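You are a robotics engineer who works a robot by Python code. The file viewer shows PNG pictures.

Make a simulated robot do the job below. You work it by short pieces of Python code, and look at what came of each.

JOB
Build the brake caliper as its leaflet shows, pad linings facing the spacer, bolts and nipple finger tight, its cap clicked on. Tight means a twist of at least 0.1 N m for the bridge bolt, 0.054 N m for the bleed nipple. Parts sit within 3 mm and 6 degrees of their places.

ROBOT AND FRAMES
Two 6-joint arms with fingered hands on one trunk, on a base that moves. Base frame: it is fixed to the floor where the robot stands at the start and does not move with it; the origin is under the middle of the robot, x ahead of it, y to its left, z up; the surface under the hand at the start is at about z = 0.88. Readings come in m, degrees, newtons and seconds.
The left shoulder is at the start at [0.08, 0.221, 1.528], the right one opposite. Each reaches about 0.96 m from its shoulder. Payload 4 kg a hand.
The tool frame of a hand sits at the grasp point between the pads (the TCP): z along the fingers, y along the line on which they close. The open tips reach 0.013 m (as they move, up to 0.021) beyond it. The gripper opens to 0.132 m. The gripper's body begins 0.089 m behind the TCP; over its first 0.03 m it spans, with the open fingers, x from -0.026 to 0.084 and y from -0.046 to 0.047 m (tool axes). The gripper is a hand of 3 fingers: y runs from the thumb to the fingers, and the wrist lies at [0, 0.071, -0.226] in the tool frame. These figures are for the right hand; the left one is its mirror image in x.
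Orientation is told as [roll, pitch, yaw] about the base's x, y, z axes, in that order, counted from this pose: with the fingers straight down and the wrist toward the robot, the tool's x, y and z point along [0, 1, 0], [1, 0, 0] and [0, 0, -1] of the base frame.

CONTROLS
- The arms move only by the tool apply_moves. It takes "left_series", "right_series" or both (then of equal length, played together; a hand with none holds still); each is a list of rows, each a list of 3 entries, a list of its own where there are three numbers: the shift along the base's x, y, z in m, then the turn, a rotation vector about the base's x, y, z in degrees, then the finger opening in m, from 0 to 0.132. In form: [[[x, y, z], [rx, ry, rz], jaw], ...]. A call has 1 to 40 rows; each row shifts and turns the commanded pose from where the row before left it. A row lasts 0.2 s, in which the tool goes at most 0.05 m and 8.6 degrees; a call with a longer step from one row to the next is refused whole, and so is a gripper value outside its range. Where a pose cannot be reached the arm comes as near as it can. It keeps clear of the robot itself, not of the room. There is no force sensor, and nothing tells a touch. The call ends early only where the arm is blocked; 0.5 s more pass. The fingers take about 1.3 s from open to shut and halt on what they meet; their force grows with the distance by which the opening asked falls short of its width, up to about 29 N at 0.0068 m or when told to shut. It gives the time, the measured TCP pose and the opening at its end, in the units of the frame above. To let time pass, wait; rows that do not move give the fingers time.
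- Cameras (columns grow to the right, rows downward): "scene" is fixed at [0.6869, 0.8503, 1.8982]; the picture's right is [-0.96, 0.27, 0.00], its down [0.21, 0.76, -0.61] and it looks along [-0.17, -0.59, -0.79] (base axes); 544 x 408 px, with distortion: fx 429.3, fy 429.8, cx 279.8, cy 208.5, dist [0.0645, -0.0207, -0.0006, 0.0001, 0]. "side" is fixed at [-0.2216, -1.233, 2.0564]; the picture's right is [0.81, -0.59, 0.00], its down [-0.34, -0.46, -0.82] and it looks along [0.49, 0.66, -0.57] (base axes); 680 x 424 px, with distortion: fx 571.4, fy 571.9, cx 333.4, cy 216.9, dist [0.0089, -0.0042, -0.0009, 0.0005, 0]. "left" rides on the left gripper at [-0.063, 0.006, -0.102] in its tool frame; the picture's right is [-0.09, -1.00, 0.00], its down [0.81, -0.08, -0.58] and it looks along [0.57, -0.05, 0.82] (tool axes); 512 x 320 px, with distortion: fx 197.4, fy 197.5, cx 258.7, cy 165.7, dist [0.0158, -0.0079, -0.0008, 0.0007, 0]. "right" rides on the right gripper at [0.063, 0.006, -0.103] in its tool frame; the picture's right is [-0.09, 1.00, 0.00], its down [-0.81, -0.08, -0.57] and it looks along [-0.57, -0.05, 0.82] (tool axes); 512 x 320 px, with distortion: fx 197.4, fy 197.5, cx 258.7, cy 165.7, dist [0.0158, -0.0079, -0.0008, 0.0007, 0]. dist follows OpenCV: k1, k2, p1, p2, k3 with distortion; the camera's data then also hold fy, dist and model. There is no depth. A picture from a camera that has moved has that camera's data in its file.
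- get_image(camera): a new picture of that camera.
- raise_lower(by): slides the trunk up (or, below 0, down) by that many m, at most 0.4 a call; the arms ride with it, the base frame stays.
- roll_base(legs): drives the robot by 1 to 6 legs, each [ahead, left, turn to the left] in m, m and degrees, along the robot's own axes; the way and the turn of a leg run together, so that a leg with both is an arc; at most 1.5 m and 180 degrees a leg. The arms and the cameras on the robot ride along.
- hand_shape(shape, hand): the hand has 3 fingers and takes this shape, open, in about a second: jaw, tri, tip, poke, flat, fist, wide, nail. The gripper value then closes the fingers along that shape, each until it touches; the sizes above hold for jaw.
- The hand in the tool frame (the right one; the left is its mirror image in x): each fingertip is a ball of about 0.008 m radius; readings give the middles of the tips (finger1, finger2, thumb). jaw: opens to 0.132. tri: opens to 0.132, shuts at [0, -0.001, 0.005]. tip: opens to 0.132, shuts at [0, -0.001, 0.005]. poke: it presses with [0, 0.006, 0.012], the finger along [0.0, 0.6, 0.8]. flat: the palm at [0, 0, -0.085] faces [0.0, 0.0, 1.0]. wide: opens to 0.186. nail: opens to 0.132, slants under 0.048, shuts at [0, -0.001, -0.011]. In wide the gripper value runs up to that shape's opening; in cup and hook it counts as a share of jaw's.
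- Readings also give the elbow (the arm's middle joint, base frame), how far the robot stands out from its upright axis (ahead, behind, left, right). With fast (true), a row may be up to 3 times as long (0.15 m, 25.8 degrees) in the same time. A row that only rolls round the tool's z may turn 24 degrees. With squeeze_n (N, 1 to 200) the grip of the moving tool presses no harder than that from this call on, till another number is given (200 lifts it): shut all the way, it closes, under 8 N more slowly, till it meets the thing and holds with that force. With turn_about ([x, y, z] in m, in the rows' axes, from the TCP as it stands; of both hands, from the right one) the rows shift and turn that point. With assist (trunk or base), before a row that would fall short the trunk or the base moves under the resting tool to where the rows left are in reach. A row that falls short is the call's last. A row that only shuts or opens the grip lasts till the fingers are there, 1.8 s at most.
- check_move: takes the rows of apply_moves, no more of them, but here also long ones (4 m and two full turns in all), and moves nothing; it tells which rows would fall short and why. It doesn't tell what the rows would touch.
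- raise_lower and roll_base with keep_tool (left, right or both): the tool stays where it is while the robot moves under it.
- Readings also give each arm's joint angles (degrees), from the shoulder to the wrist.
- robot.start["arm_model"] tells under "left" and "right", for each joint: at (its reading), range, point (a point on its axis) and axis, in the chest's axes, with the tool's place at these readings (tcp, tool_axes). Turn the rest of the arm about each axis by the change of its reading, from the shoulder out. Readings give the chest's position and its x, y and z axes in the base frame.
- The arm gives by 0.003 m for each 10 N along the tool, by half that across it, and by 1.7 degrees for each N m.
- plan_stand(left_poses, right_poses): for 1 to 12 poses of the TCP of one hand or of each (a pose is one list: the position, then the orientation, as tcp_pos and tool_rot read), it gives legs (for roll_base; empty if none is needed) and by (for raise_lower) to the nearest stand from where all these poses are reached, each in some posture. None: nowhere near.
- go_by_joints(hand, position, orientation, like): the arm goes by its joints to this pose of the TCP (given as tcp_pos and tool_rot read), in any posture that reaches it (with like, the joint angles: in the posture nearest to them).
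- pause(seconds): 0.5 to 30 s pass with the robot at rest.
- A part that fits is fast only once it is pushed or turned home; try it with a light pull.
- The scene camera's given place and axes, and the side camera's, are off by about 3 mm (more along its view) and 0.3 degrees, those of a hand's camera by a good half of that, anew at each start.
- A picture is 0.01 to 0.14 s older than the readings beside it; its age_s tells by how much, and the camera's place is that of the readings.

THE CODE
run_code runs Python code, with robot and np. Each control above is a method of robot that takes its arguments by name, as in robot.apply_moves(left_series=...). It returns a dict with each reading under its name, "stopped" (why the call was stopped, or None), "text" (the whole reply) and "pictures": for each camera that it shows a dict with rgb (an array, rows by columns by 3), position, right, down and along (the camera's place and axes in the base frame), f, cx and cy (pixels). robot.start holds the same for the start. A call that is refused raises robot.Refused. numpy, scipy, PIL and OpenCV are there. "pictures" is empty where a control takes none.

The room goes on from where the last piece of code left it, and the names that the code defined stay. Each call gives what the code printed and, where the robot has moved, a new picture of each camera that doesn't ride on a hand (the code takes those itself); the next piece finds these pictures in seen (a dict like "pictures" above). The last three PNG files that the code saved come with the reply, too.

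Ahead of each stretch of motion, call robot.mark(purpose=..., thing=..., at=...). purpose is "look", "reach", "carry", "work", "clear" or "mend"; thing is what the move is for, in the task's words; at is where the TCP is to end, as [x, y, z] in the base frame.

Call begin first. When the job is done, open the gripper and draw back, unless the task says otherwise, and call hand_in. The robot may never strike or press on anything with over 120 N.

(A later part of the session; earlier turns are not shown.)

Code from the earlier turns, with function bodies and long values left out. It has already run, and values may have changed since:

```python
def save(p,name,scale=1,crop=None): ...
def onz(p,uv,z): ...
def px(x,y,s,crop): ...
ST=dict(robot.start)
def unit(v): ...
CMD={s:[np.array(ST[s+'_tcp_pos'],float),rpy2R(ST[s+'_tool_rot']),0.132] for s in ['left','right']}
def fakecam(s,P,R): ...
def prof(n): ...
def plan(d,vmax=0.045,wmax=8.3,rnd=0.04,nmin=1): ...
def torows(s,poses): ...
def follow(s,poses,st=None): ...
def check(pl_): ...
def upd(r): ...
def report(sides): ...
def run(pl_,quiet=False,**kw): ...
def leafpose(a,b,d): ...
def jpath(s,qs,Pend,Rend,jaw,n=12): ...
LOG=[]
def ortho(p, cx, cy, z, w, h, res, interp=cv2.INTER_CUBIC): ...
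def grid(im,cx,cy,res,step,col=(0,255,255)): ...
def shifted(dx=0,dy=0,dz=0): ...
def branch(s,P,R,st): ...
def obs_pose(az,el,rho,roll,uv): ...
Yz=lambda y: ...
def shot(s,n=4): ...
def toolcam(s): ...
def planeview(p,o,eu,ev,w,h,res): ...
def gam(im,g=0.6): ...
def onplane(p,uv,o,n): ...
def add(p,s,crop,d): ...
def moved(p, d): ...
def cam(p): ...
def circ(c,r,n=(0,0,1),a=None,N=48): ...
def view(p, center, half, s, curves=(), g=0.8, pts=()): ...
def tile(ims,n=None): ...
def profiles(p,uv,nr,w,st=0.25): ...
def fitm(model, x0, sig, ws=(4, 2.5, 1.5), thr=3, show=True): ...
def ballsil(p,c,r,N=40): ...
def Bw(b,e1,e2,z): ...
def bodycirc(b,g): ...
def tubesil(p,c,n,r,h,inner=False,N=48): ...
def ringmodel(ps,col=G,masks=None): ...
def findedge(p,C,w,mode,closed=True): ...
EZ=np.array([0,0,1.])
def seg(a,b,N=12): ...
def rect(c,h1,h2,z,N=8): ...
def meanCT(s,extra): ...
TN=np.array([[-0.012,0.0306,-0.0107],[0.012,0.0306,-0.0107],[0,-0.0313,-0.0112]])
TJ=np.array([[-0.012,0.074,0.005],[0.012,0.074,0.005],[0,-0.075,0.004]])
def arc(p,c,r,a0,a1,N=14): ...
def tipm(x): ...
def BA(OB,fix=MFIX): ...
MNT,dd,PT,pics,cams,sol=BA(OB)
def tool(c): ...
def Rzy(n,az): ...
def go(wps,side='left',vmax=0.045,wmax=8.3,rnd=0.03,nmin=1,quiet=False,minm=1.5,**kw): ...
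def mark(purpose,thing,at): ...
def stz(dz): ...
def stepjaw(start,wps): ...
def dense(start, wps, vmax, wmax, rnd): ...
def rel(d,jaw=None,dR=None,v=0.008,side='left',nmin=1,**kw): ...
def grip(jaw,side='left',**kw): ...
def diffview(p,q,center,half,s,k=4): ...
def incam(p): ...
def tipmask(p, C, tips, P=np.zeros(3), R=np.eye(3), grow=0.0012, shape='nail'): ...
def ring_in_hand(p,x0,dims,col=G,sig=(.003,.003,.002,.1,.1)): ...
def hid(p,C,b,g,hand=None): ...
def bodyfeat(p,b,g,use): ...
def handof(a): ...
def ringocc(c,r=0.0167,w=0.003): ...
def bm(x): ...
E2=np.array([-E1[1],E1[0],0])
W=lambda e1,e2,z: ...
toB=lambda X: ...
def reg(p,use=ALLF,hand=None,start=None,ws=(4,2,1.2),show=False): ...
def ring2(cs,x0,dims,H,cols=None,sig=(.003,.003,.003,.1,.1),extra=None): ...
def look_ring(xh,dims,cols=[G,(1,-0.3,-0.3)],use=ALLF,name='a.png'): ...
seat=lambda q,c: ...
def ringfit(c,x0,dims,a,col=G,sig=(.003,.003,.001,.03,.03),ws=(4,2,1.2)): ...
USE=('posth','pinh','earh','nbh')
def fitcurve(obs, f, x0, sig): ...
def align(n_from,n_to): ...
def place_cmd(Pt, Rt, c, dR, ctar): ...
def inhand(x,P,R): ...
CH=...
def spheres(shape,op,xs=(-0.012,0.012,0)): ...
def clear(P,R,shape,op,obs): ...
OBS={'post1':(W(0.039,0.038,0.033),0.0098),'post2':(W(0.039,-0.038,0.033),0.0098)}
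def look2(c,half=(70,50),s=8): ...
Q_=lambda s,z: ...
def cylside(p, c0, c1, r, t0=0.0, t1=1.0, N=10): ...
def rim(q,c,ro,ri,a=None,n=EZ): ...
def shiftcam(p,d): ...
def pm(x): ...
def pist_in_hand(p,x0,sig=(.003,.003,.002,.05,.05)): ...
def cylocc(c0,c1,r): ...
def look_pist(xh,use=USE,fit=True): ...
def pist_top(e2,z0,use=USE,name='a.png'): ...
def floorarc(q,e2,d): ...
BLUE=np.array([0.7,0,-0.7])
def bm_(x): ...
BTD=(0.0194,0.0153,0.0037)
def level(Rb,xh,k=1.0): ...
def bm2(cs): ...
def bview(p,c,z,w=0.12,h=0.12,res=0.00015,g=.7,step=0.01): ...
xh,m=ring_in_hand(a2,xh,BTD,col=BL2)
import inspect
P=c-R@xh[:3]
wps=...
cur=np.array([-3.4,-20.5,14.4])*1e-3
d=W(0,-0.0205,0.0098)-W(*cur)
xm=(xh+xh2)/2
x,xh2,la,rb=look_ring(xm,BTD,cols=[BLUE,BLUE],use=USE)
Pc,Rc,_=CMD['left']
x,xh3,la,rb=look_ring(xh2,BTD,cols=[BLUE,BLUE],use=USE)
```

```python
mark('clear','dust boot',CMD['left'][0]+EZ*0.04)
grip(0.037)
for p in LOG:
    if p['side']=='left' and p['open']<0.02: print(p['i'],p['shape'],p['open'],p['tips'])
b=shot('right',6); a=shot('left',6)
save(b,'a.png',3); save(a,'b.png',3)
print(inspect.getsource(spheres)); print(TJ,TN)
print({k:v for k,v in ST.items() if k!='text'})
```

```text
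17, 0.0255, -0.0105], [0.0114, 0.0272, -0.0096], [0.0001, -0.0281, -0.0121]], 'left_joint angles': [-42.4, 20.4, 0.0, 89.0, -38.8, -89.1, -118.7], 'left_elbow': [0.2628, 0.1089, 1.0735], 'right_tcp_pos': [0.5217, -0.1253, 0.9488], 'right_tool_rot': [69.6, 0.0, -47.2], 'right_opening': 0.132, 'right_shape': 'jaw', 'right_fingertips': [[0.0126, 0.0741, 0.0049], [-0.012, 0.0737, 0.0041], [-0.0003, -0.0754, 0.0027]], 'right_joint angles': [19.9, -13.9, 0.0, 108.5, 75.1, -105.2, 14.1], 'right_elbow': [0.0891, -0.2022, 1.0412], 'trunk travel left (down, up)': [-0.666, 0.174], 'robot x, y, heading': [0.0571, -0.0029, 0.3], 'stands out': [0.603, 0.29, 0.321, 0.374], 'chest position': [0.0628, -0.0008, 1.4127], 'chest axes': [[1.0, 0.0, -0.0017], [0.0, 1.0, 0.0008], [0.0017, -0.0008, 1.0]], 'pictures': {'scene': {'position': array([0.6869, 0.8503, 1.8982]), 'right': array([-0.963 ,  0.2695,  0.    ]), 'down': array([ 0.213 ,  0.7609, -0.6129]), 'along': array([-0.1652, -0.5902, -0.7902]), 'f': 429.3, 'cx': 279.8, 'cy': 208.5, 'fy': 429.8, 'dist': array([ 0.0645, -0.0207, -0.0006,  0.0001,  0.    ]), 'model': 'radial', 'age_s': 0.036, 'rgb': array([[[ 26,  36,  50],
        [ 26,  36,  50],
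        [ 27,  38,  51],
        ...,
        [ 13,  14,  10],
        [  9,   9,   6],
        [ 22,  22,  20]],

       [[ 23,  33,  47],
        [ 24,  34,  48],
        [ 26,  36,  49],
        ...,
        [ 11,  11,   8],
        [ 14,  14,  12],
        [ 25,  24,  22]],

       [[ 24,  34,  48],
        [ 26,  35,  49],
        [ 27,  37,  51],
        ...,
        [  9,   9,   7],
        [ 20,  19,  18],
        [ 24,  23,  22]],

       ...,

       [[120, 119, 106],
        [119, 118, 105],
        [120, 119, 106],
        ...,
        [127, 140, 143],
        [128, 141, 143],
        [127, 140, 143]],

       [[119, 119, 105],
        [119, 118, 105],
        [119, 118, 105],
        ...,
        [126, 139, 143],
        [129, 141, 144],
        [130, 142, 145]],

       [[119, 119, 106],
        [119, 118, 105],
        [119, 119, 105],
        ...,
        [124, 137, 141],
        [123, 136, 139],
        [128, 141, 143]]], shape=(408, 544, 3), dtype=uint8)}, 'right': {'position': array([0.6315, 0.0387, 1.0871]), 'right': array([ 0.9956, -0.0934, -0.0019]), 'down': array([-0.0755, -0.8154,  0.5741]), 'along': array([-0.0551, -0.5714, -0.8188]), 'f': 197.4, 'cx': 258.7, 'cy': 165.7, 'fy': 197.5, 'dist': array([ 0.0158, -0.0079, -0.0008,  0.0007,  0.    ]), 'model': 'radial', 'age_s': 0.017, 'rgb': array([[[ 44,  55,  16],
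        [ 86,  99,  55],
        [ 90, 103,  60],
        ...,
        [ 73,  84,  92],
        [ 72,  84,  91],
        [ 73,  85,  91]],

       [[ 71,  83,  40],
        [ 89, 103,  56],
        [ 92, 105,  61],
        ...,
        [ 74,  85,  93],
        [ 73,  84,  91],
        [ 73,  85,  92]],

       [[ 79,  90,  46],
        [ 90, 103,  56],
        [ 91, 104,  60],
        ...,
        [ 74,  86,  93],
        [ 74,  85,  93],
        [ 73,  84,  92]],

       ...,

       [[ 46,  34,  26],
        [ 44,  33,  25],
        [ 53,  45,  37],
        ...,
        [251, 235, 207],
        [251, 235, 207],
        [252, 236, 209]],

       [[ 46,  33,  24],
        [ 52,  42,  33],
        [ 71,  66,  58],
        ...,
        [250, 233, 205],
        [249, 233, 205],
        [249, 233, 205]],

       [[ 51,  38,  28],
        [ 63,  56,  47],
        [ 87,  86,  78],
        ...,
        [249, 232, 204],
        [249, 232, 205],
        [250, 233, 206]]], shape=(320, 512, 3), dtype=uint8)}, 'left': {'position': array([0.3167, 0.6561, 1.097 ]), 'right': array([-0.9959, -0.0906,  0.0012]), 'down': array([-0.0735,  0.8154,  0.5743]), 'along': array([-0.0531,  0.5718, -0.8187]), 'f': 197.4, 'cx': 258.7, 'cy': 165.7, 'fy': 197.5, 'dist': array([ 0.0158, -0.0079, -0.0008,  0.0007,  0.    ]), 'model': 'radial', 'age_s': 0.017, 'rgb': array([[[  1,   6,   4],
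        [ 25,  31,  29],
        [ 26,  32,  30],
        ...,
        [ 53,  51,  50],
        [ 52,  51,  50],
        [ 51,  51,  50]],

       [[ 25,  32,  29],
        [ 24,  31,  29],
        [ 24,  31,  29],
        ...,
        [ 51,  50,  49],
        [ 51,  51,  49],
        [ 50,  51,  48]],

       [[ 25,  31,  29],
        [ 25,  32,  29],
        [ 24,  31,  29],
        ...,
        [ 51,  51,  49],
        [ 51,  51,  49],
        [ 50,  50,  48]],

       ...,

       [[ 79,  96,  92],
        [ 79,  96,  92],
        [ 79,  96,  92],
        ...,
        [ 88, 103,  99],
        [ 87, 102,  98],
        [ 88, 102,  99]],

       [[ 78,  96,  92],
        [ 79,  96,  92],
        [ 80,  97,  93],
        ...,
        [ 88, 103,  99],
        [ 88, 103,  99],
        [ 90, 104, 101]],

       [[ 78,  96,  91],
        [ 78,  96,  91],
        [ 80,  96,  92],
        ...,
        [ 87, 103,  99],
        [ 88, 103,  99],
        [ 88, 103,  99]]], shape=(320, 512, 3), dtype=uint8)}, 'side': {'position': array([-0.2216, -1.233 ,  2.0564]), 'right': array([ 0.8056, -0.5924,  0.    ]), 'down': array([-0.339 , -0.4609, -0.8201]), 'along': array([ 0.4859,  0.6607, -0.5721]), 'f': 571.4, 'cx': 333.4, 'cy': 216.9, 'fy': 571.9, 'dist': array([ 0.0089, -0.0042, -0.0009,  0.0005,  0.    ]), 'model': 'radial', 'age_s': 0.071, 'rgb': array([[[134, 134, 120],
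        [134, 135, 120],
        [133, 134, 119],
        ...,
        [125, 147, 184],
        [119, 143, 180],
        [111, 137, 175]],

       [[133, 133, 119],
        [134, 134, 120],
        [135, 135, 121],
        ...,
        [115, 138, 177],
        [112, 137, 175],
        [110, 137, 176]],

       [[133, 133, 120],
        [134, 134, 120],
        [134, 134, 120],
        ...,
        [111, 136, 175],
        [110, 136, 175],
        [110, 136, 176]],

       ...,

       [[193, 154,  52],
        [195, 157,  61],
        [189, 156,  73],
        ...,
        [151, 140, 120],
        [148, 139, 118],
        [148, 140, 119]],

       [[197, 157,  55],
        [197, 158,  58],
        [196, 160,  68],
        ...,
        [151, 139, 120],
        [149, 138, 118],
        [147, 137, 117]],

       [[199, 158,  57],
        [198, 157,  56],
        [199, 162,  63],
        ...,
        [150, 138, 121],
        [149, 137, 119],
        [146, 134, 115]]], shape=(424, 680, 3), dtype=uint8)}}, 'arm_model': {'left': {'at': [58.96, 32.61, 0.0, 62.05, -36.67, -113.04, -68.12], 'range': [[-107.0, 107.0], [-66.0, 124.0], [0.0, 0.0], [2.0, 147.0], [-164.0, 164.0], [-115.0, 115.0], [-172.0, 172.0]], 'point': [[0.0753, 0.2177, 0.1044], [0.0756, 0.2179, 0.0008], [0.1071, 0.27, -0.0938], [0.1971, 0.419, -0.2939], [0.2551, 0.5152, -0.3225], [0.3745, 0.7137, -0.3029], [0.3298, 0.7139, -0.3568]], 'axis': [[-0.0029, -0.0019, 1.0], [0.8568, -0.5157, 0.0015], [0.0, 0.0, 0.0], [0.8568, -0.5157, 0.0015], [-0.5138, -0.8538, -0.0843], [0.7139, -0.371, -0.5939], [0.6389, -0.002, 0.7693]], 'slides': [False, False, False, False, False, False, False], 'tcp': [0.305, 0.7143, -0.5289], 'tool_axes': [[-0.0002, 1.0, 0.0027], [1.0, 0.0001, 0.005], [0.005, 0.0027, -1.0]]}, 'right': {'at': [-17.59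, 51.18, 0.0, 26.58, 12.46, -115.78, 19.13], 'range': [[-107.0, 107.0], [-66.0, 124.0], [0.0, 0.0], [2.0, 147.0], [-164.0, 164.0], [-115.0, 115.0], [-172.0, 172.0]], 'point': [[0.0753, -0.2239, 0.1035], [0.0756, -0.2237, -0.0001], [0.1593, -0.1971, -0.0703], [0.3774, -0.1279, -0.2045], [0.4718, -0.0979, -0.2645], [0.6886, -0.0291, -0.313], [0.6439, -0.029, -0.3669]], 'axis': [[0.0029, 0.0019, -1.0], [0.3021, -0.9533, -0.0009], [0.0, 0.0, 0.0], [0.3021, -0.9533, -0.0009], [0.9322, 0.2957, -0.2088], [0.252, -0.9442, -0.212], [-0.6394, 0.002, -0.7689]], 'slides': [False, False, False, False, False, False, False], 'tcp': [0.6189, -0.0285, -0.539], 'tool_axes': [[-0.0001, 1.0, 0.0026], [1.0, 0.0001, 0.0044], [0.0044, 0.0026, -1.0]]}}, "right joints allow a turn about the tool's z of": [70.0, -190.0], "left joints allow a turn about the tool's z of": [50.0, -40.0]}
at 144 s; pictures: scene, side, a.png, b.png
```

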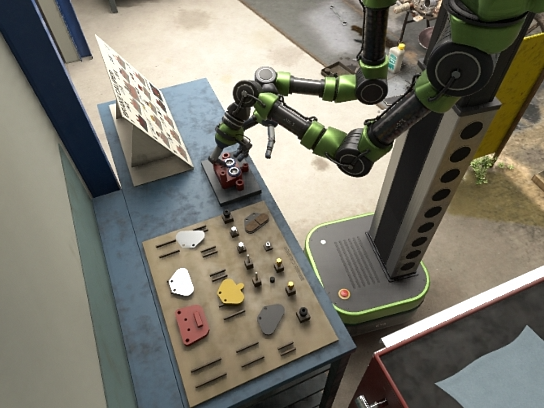

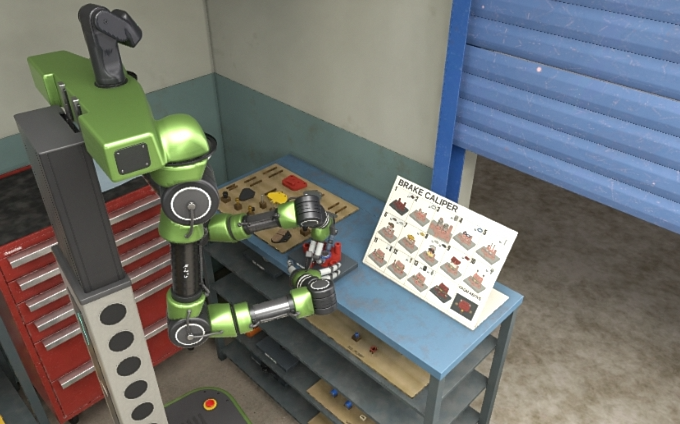

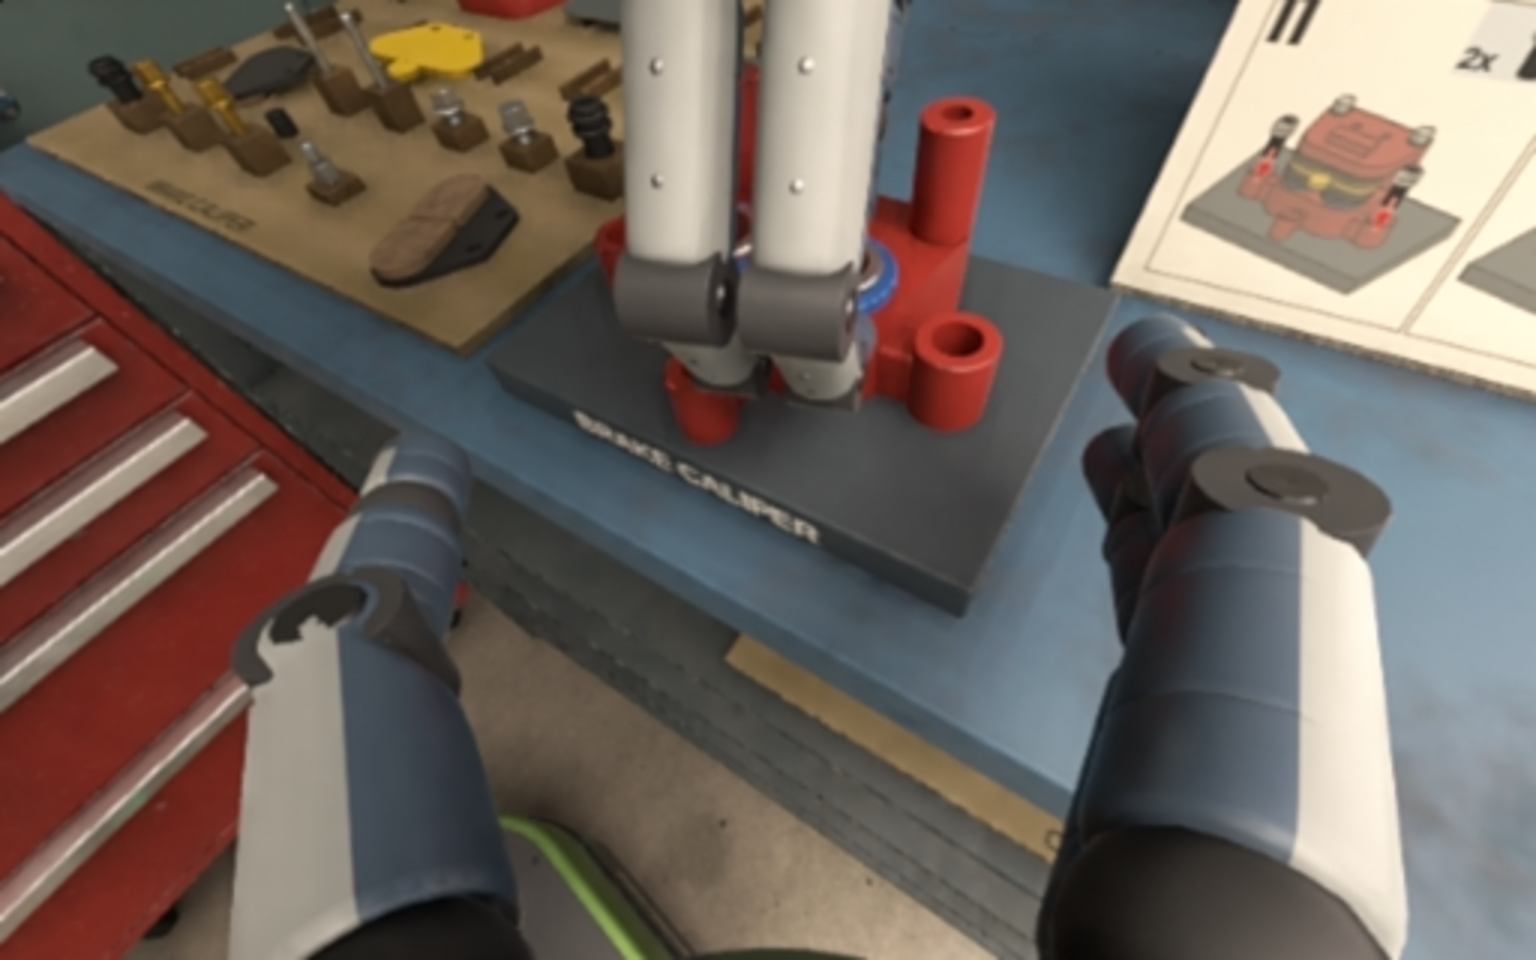

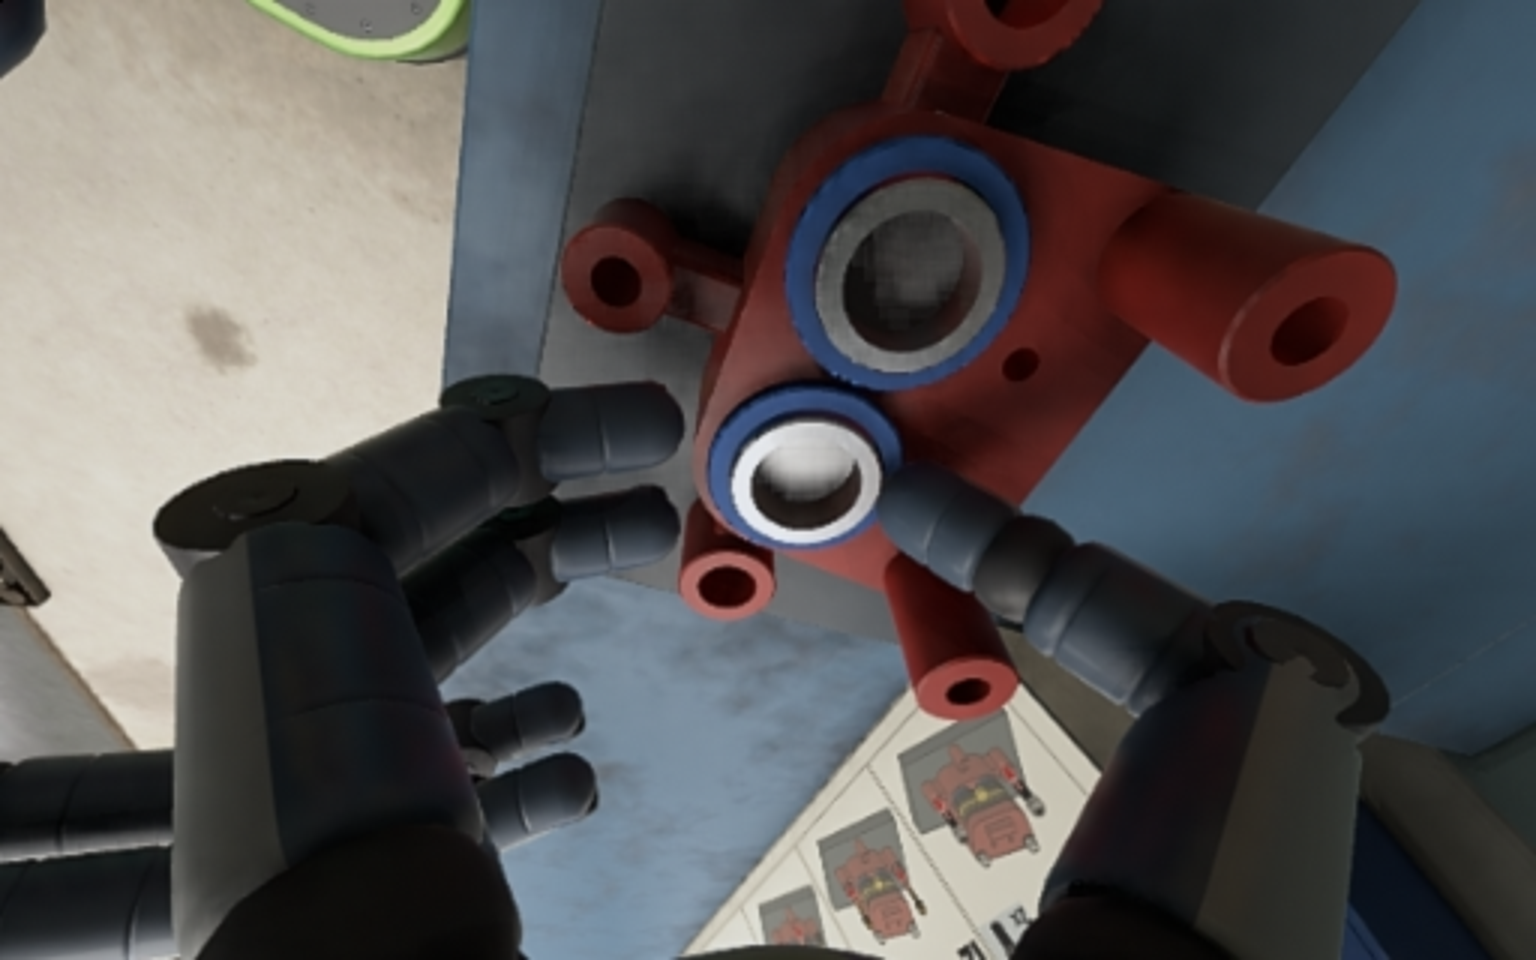

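```python
print(ST['left_opening'],ST['left_fingertips'])
for p in LOG:
    if p['side']=='left' and p['open']<0.02: print(p['i'],p['shape'],p['open'],p['tips'])
print(TJ,TN)
la=reg(a,USE,hand=handof(a)); Pt,Rt=tool(la); rb=cam(b)
cs=[circ(Pt+Rt@np.array(t),0.008,unit(rb['position']-Pt)) for t in a['tips'][:2]]
cl=[circ(Pt+Rt@np.array(t),0.008,unit(la['position']-Pt-Rt@np.array(t))) for t in a['tips']]
save(tile([view(rb,(255,118),(42,30),9,cs,g=0.6),view(la,(255,158),(75,45),6,cl,g=0.5)]),'a.png')
```

```text
0.0369 [[-0.0117, 0.0255, -0.0105], [0.0114, 0.0272, -0.0096], [0.0001, -0.0281, -0.0121]]
27 nail 0.0 [[-0.0119, 0.0035, -0.0106], [0.0119, 0.0031, -0.0111], [-0.0004, -0.0084, -0.0131]]
28 nail 0.0 [[-0.0119, 0.0035, -0.0106], [0.0119, 0.0031, -0.0111], [-0.0004, -0.0084, -0.0131]]
29 nail 0.0 [[-0.0119, 0.0035, -0.0106], [0.0119, 0.0031, -0.0111], [-0.0004, -0.0084, -0.0131]]
30 nail 0.0 [[-0.0115, 0.0021, -0.0113], [0.0119, 0.0031, -0.0111], [-0.0004, -0.0084, -0.0131]]
32 nail 0.0 [[-0.0121, 0.0039, -0.0108], [0.0119, 0.0031, -0.0111], [-0.0001, -0.0053, -0.0145]]
34 nail 0.0 [[-0.0121, 0.0039, -0.0108], [0.0119, 0.0031, -0.0111], [0.0004, -0.0057, -0.0127]]
36 nail 0.0 [[-0.0121, 0.0039, -0.0108], [0.0119, 0.0031, -0.0111], [0.0004, -0.0057, -0.0127]]
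38 nail 0.0167 [[-0.0121, 0.0162, -0.0109], [0.012, 0.0165, -0.0102], [0.0007, -0.0165, -0.0119]]
40 nail 0.0051 [[-0.0112, 0.011, -0.0106], [0.0117, 0.0117, -0.0093], [-0.0002, -0.0108, -0.0111]]
41 nail 0.0012 [[-0.0122, 0.0113, -0.0102], [0.0116, 0.0116, -0.0109], [0.0002, -0.0057, -0.0141]]
42 nail 0.0001 [[-0.0126, 0.0095, -0.0105], [0.0122, 0.0115, -0.0104], [0.0007, -0.005, -0.0143]]
44 nail 0.0063 [[-0.0126, 0.0112, -0.0116], [0.0118, 0.0106, -0.0107], [0.0001, -0.0118, -0.0122]]
45 nail 0.0063 [[-0.0126, 0.0112, -0.0116], [0.0118, 0.0106, -0.0107], [0.0001, -0.0118, -0.0122]]
61 jaw 0.0197 [[-0.0119, 0.02, 0.0062], [0.0118, 0.0169, 0.0048], [0.0005, -0.0195, 0.0031]]
[[-0.012  0.074  0.005]
 [ 0.012  0.074  0.005]
 [ 0.    -0.075  0.004]] [[-0.012   0.0306 -0.0107]
 [ 0.012   0.0306 -0.0107]
 [ 0.     -0.0313 -0.0112]]
at 144 s; pictures: a.png
```

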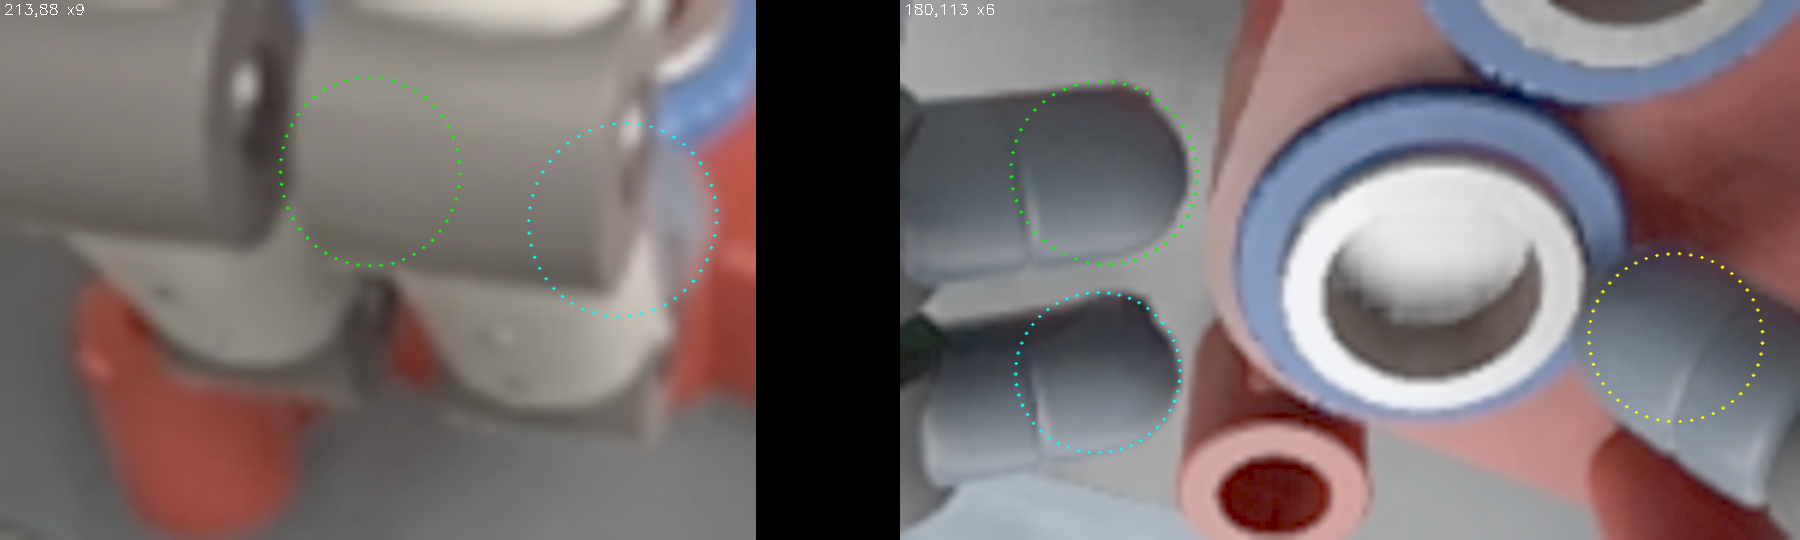

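```python
print(CH)
xp=np.array([-0.006,0,0.005])
for name,e2,other in (('hole1',0.014,-0.014),('hole2',-0.014,0.014)):
    for yaw in (-195,-185,-175,-165,-155,-145,-135):
        R=Yz(yaw); P=W(0.029,e2,0.030)-R@xp
        ob=dict(OBS); ob['other']=(W(0.029,other,0.041),0.0026)
        print(name,yaw,clear(P,R,'jaw',0.0,ob),clear(P,R,'jaw',0.014,ob),round(branch('left',P,R,ST)[0]))
print({k:np.round(v,4) if not isinstance(v,dict) else v for k,v in PT.items()})
for yaw in (-160,-150,-140,-130,-120,-110):
    print(yaw,[round(branch('left',np.array(p),Yz(yaw),ST)[0]) for p in ([0.6116,0.2636,0.935],[0.6116,0.2636,1.0],[0.602,0.318,0.935],[0.602,0.318,1.0])])
```

```text
{'nail': (0.0445, array([[[ 0.0035, -0.0108],
        [ 0.0233, -0.0205],
        [ 0.0395, -0.0503],
        [ 0.022 , -0.09  ]],

       [[-0.0084, -0.013 ],
        [-0.025 , -0.024 ],
        [-0.049 , -0.047 ],
        [-0.024 , -0.09  ]]]), array([[[ 0.0306, -0.0107],
        [ 0.0474, -0.0251],
        [ 0.0544, -0.0576],
        [ 0.022 , -0.09  ]],

       [[-0.0313, -0.011 ],
        [-0.043 , -0.0276],
        [-0.057 , -0.0567],
        [-0.024 , -0.09  ]]])), 'jaw': (0.132, array([[[ 0.008,  0.005],
        [ 0.017, -0.016],
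        [ 0.036, -0.048],
        [ 0.022, -0.09 ]],

       [[-0.009,  0.004],
        [-0.018, -0.015],
        [-0.04 , -0.047],
        [-0.024, -0.09 ]]]), array([[[ 0.074,  0.005],
        [ 0.067, -0.02 ],
        [ 0.052, -0.056],
        [ 0.022, -0.09 ]],

       [[-0.075,  0.004],
        [-0.071, -0.012],
        [-0.054, -0.052],
        [-0.024, -0.09 ]]]))}
hole1 -195 {'post1': 3.6, 'post2': 22.6, 'other': 7.6} {'post1': 7.0, 'post2': 20.5, 'other': 8.7} 7
hole1 -185 {'post1': 5.3, 'post2': 24.5, 'other': 6.6} {'post1': 9.7, 'post2': 23.5, 'other': 11.7} 17
hole1 -175 {'post1': 7.1, 'post2': 21.6, 'other': 3.3} {'post1': 12.2, 'post2': 25.8, 'other': 8.8} 27
hole1 -165 {'post1': 8.8, 'post2': 19.0, 'other': 0.3} {'post1': 10.1, 'post2': 21.8, 'other': 4.7} 28
hole1 -155 {'post1': 7.8, 'post2': 16.8, 'other': -1.9} {'post1': 7.2, 'post2': 18.2, 'other': 0.7} 23
hole1 -145 {'post1': 5.7, 'post2': 15.1, 'other': -4.5} {'post1': 4.2, 'post2': 14.9, 'other': -3.2} 18
hole1 -135 {'post1': 3.4, 'post2': 14.0, 'other': -5.4} {'post1': 1.0, 'post2': 12.2, 'other': -6.7} 13
hole2 -195 {'post1': 27.5, 'post2': -4.3, 'other': 8.2} {'post1': 27.8, 'post2': -6.6, 'other': 9.5} 10
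hole2 -185 {'post1': 29.4, 'post2': -3.1, 'other': 10.5} {'post1': 30.8, 'post2': -3.8, 'other': 12.3} 20
hole2 -175 {'post1': 31.0, 'post2': -1.5, 'other': 12.3} {'post1': 33.6, 'post2': -0.8, 'other': 15.1} 29
hole2 -165 {'post1': 32.7, 'post2': -1.1, 'other': 13.9} {'post1': 36.4, 'post2': 2.1, 'other': 17.8} 28
hole2 -155 {'post1': 34.5, 'post2': -4.5, 'other': 15.7} {'post1': 34.3, 'post2': 1.6, 'other': 20.4} 24
hole2 -145 {'post1': 32.8, 'post2': -7.7, 'other': 17.4} {'post1': 30.9, 'post2': -2.4, 'other': 19.6} 19
hole2 -135 {'post1': 30.1, 'post2': -8.0, 'other': 16.3} {'post1': 27.3, 'post2': -6.5, 'other': 16.4} 14
{'sp1': array([0.7015, 0.3255, 0.8975]), 'brc1': array([0.8083, 0.3553, 0.8996]), 'brm1': array([0.7953, 0.3778, 0.8995]), 's2a': array([0.812 , 0.2872, 0.8967]), 's2b': array([0.8165, 0.2589, 0.8963]), 's1a': array([0.7463, 0.1614, 0.8937]), 's1b': array([0.7739, 0.1507, 0.8881]), 'pin1': array([0.6116, 0.2636, 0.9411]), 'bolt2': array([0.6195, 0.2076, 0.9108]), 'nipt': array([0.5472, 0.2207, 0.9127]), 'matF': array([0.8823, 0.1088, 0.8861]), 'sp2': array([0.6925, 0.3519, 0.9009]), 'brm2': array([0.7909, 0.4056, 0.8999]), 'brc2': array([0.7972, 0.4312, 0.8996]), 'bolt1': array([0.6278, 0.1497, 0.9089]), 'p1a': array([0.5592, 0.1013, 0.8913]), 'p1b': array([0.5835, 0.1143, 0.8906]), 'matN': array([0.5184, 0.0537, 0.8842]), 'pin2': array([0.6019, 0.3179, 0.9412]), 'post1': array([ 0.6212, -0.0208,  0.9619]), 'post2': array([ 0.6324, -0.0953,  0.9619]), 'ear2': array([ 0.5952, -0.1248,  0.9251]), 'ph1': array([ 0.6147, -0.0457,  0.9289]), 'ph2': array([ 0.619 , -0.0734,  0.9291]), 'ear1': array([ 0.5775, -0.0021,  0.9255]), 'nb': array([ 0.5452, -0.0695,  0.9221]), 'bore1': array([ 0.5852, -0.0426,  0.9279]), 'bore2': array([ 0.5916, -0.0834,  0.9282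]), 'plNL': array([0.518 , 0.0209, 0.8974]), 'plNR': array([ 0.5444, -0.1641,  0.8979]), 'plFR': array([ 0.6741, -0.1446,  0.8992]), 'mat3': array([0.4482, 0.5175, 0.8865]), 'mat4': array([0.8152, 0.5862, 0.8795]), 'pist1': array([0.486 , 0.4901, 0.9148]), 'pist2': array([0.5287, 0.5044, 0.9158]), 'bush2': array([0.5139, 0.4389, 0.9259]), 'gp1': array([0.5359, 0.292 , 0.9297]), 'gp2': array([0.5249, 0.3665, 0.9294]), 'bush1': array([0.6369, 0.0957, 0.9237]), 'cap': array([0.5631, 0.3234, 0.8994])}
-160 [8, 6, 1, -1]
-150 [18, 15, 11, 9]
-140 [28, 22, 21, 18]
-130 [27, 18, 30, 21]
-120 [22, 14, 26, 17]
-110 [17, 9, 21, 12]
at 144 s; pictures: none, as the robot has not moved
```

```python
Pc,Rc,_=CMD['left']
Rg=Yz(-140); pin=PT['pin1'].copy(); Pg=pin-EZ*0.006-Rg@xp
Ph=Pg+EZ*0.045+Rg[:,1]*0.04
mark('reach','steel pin',Pg)
go([(Pc+EZ*0.012,Rc,0.037,0.01),(Pc+EZ*0.058,Rc,0.037,0.03),(Ph+[0,-0.08,0.012],Rg,0.037),(Ph,Rg,0.037)],rnd=0.02)
r=robot.hand_shape(shape='jaw',hand='left'); upd(r); CMD['left'][2]=0.132
a1=shot('left',8); b=shot('right',8); save(a1,'a.png',3); 
rb=reg(b,USE); RBF=rb
save(view(rb,W(0,0,0),(75,55),8),'b.png')
```

```text
left pos [0.5817 0.2329 0.9847] rot [0.1, 0.0, -140.0] err mm [-3.1 -0.4 -0.4] deg [-0.1 -0.1 -0. ] open 0.0373 q [-4.8, 7.4, 0.0, 117.7, -27.0, -93.8, -144.5] t 147.2
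at 148 s; pictures: scene, side, a.png, b.png
```

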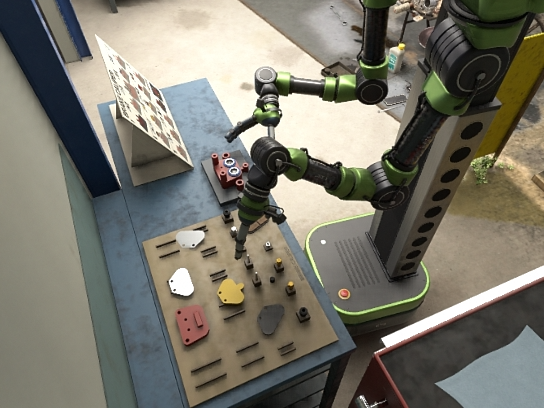

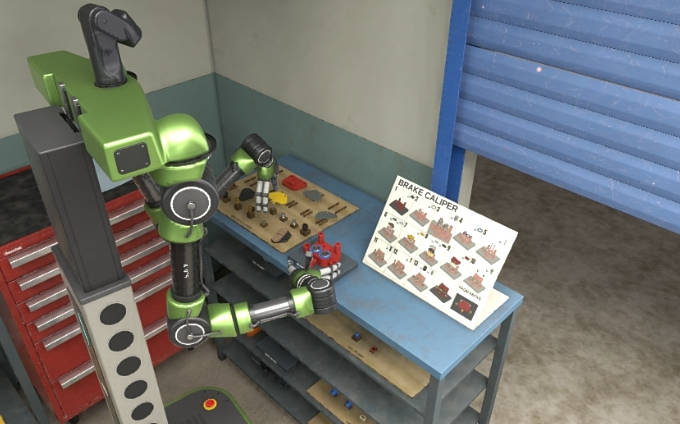

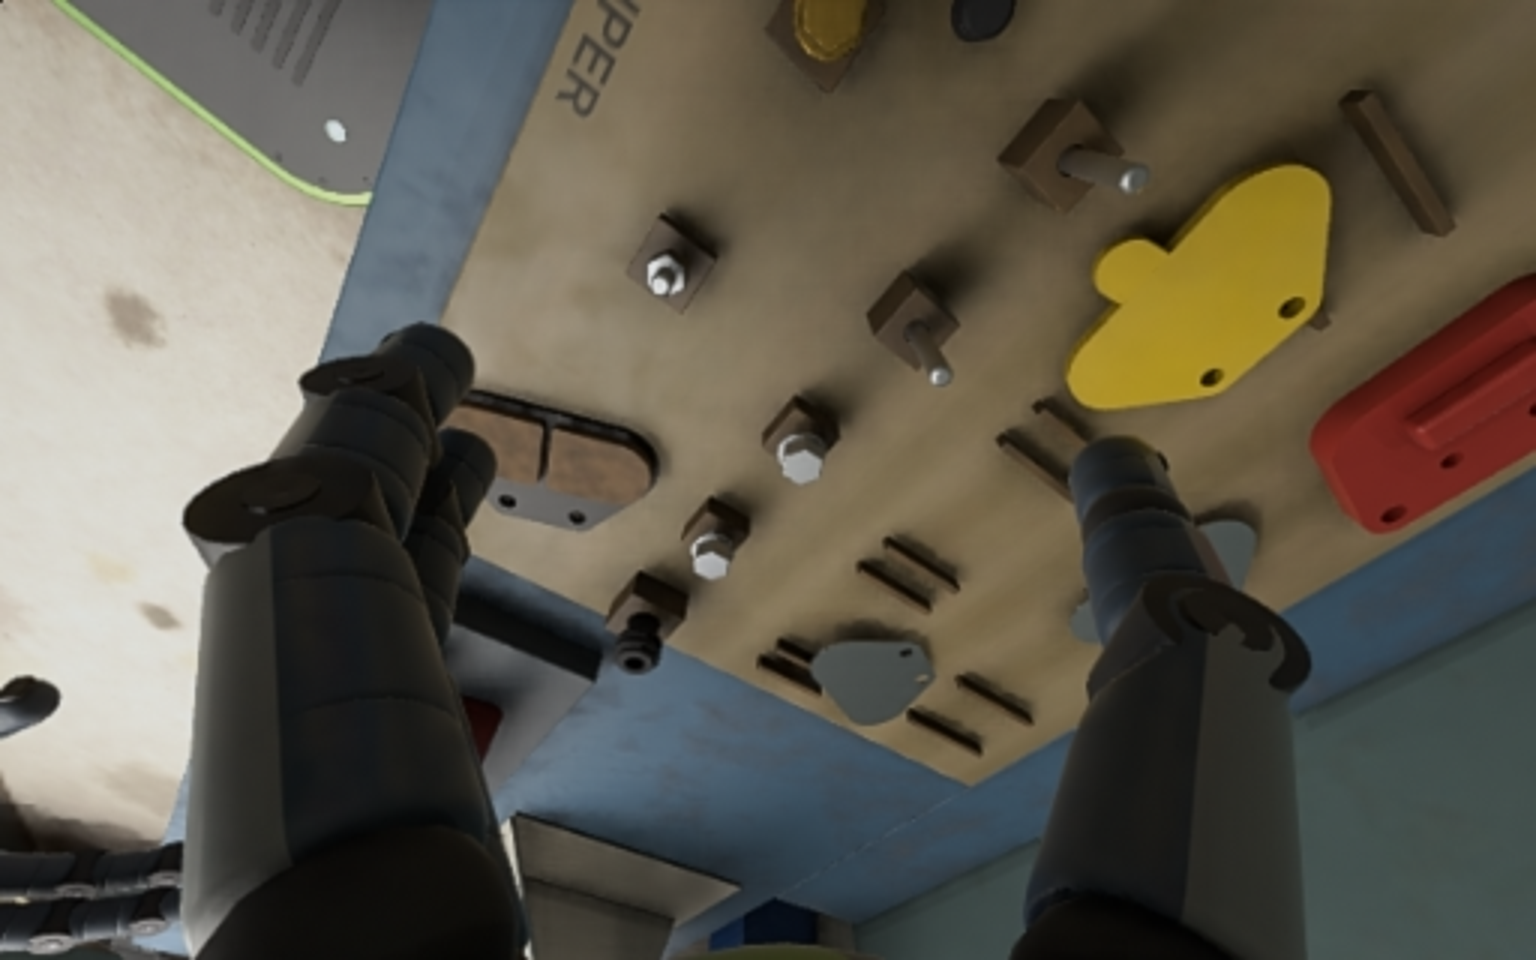

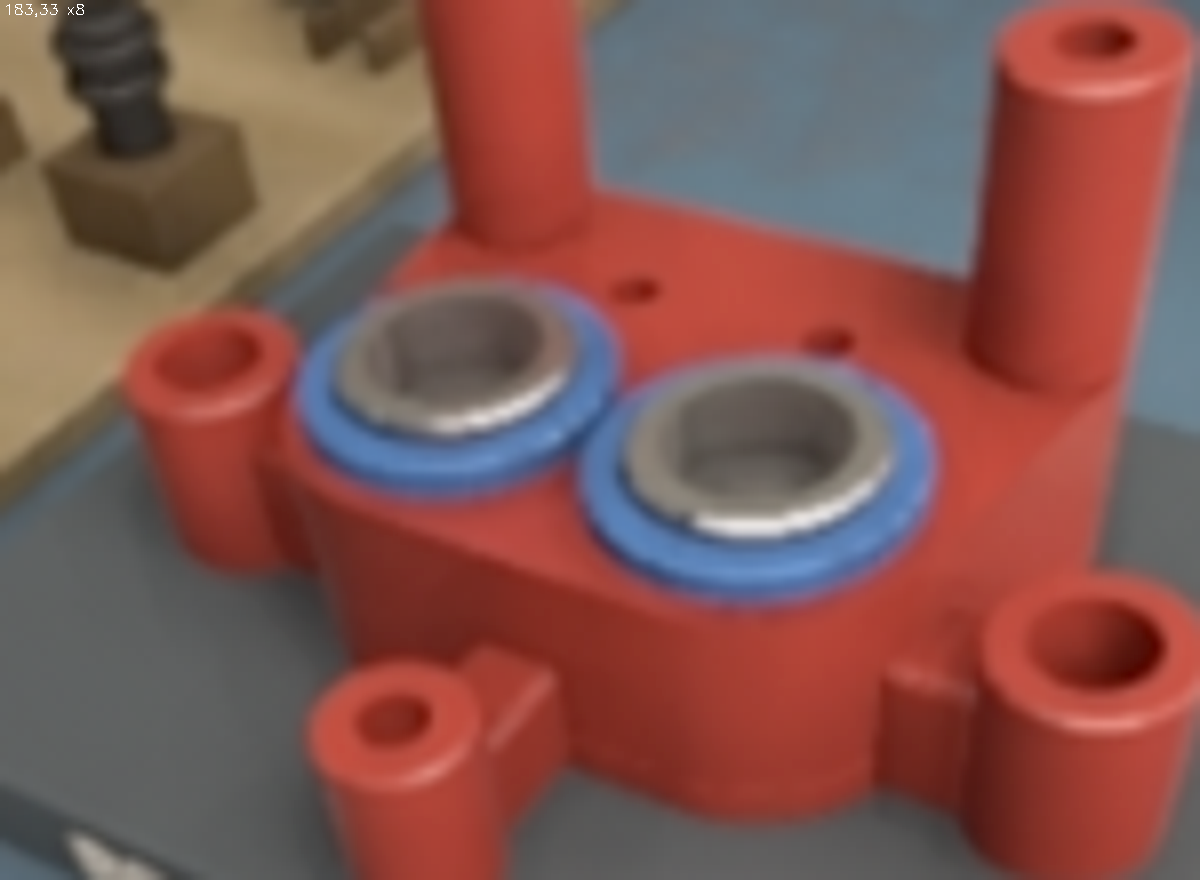

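```python
q1=cam(a1); report(['left'])
def pincurves(q,t,zb=0.9084,r=0.0025):
    bt=np.r_[t[:2],zb]
    return [circ(t,r,N=16)]+cylside(q,t,bt,r)+[circ(bt,r,N=16)]
save(tile([view(q1,PT['pin1']-EZ*0.02,(30,30),12,pincurves(q1,PT['pin1']),g=0.6),view(q1,PT['pin2']-EZ*0.02,(36,30),12,pincurves(q1,PT['pin2']),g=0.6)]),'a.png')
print(tool(q1)[0],CMD['left'][0])
```

```text
left pos [0.5816 0.2328 0.9847] rot [0.1, 0.1, -140.0] err mm [-3.2 -0.5 -0.4] deg [-0.  -0.1 -0. ] open 0.1304 q [-4.9, 7.4, 0.0, 117.7, -27.1, -93.8, -144.5] t 148.1
[0.5818 0.2343 0.9852] [0.5848 0.2333 0.9851]
at 148 s; pictures: a.png
```

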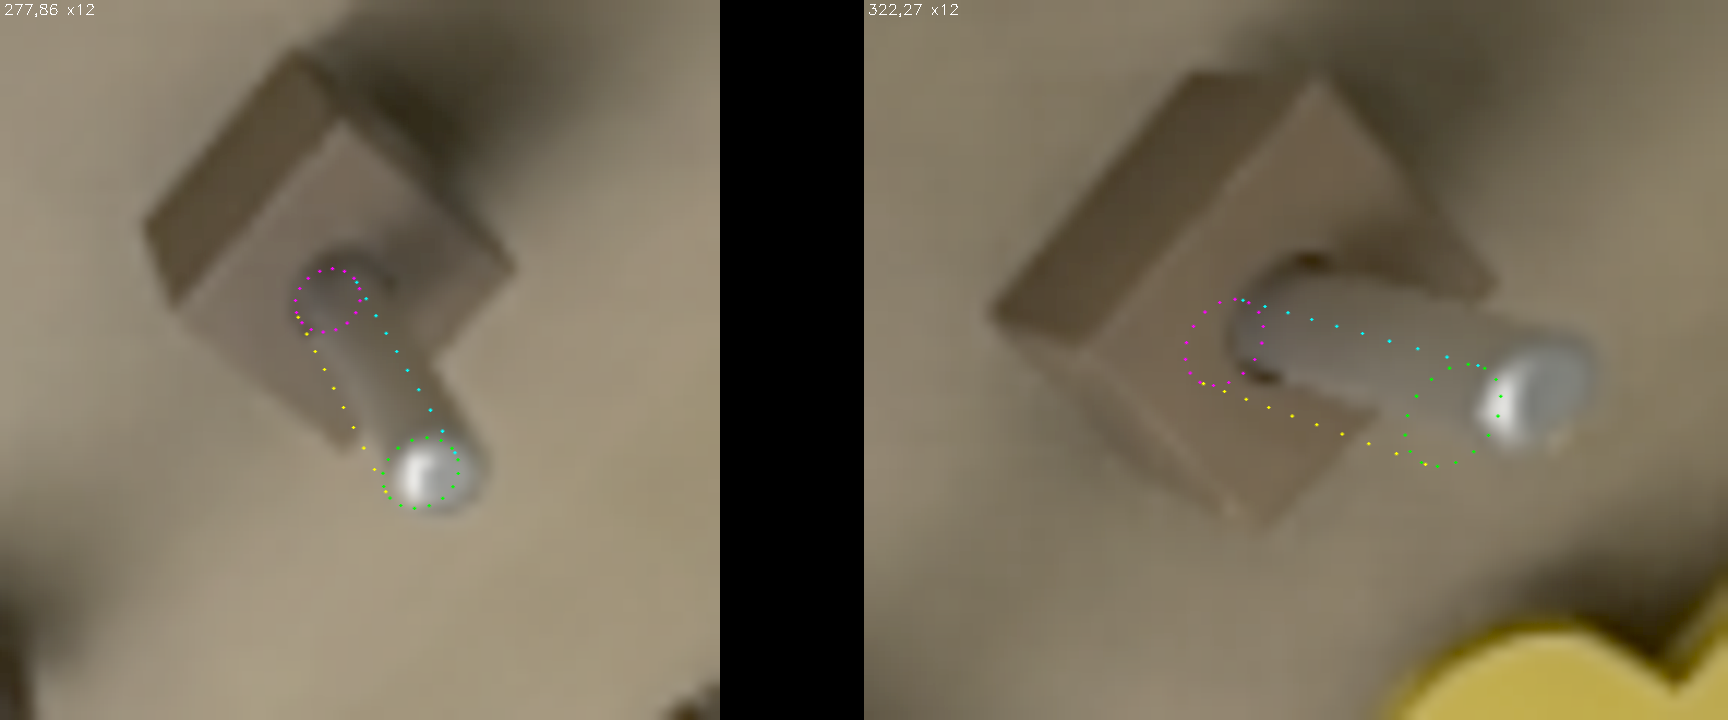

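```python
t1=onz(q1,[px(435,474,12,(277,86))],0.941)[0] if False else onz(q1,[(277+435/12-.5,86+472/12-.5)],0.941)[0]
Pt,Rt=tool(q1); print(t1)
d=(t1-EZ*0.006-Rt@xp)-Pt; Pc,Rc,_=CMD['left']; print(d)
go([(Pc+[d[0],d[1],d[2]+0.022],Rc,0.022,0.012),(Pc+d,Rc,0.022,0.008)],rnd=0.008)
a2=shot('left',8); q2=cam(a2); save(a2,'a.png',3)
save(view(q2,t1-EZ*0.015,(45,45),10,pincurves(q2,t1,r=0.003),g=0.6),'b.png')
print(a2['tips'],tool(q2)[0]-Pt)
```

```text
[0.6122 0.2644 0.941 ]
[ 0.0342  0.0255 -0.0452]
left pos [0.6172 0.2585 0.9416] rot [0.1, 0.1, -140.0] err mm [-1.8 -0.3  1.7] deg [-0.  -0.1 -0. ] open 0.0224 q [-0.9, 9.5, 0.0, 107.2, -25.1, -84.7, -143.8] t 150.6
[[-0.0117, 0.0186, 0.0052], [0.0123, 0.0191, 0.0044], [0.0002, -0.0183, 0.0028]] [ 0.0357  0.0255 -0.0433]
at 151 s; pictures: scene, side, a.png, b.png
```

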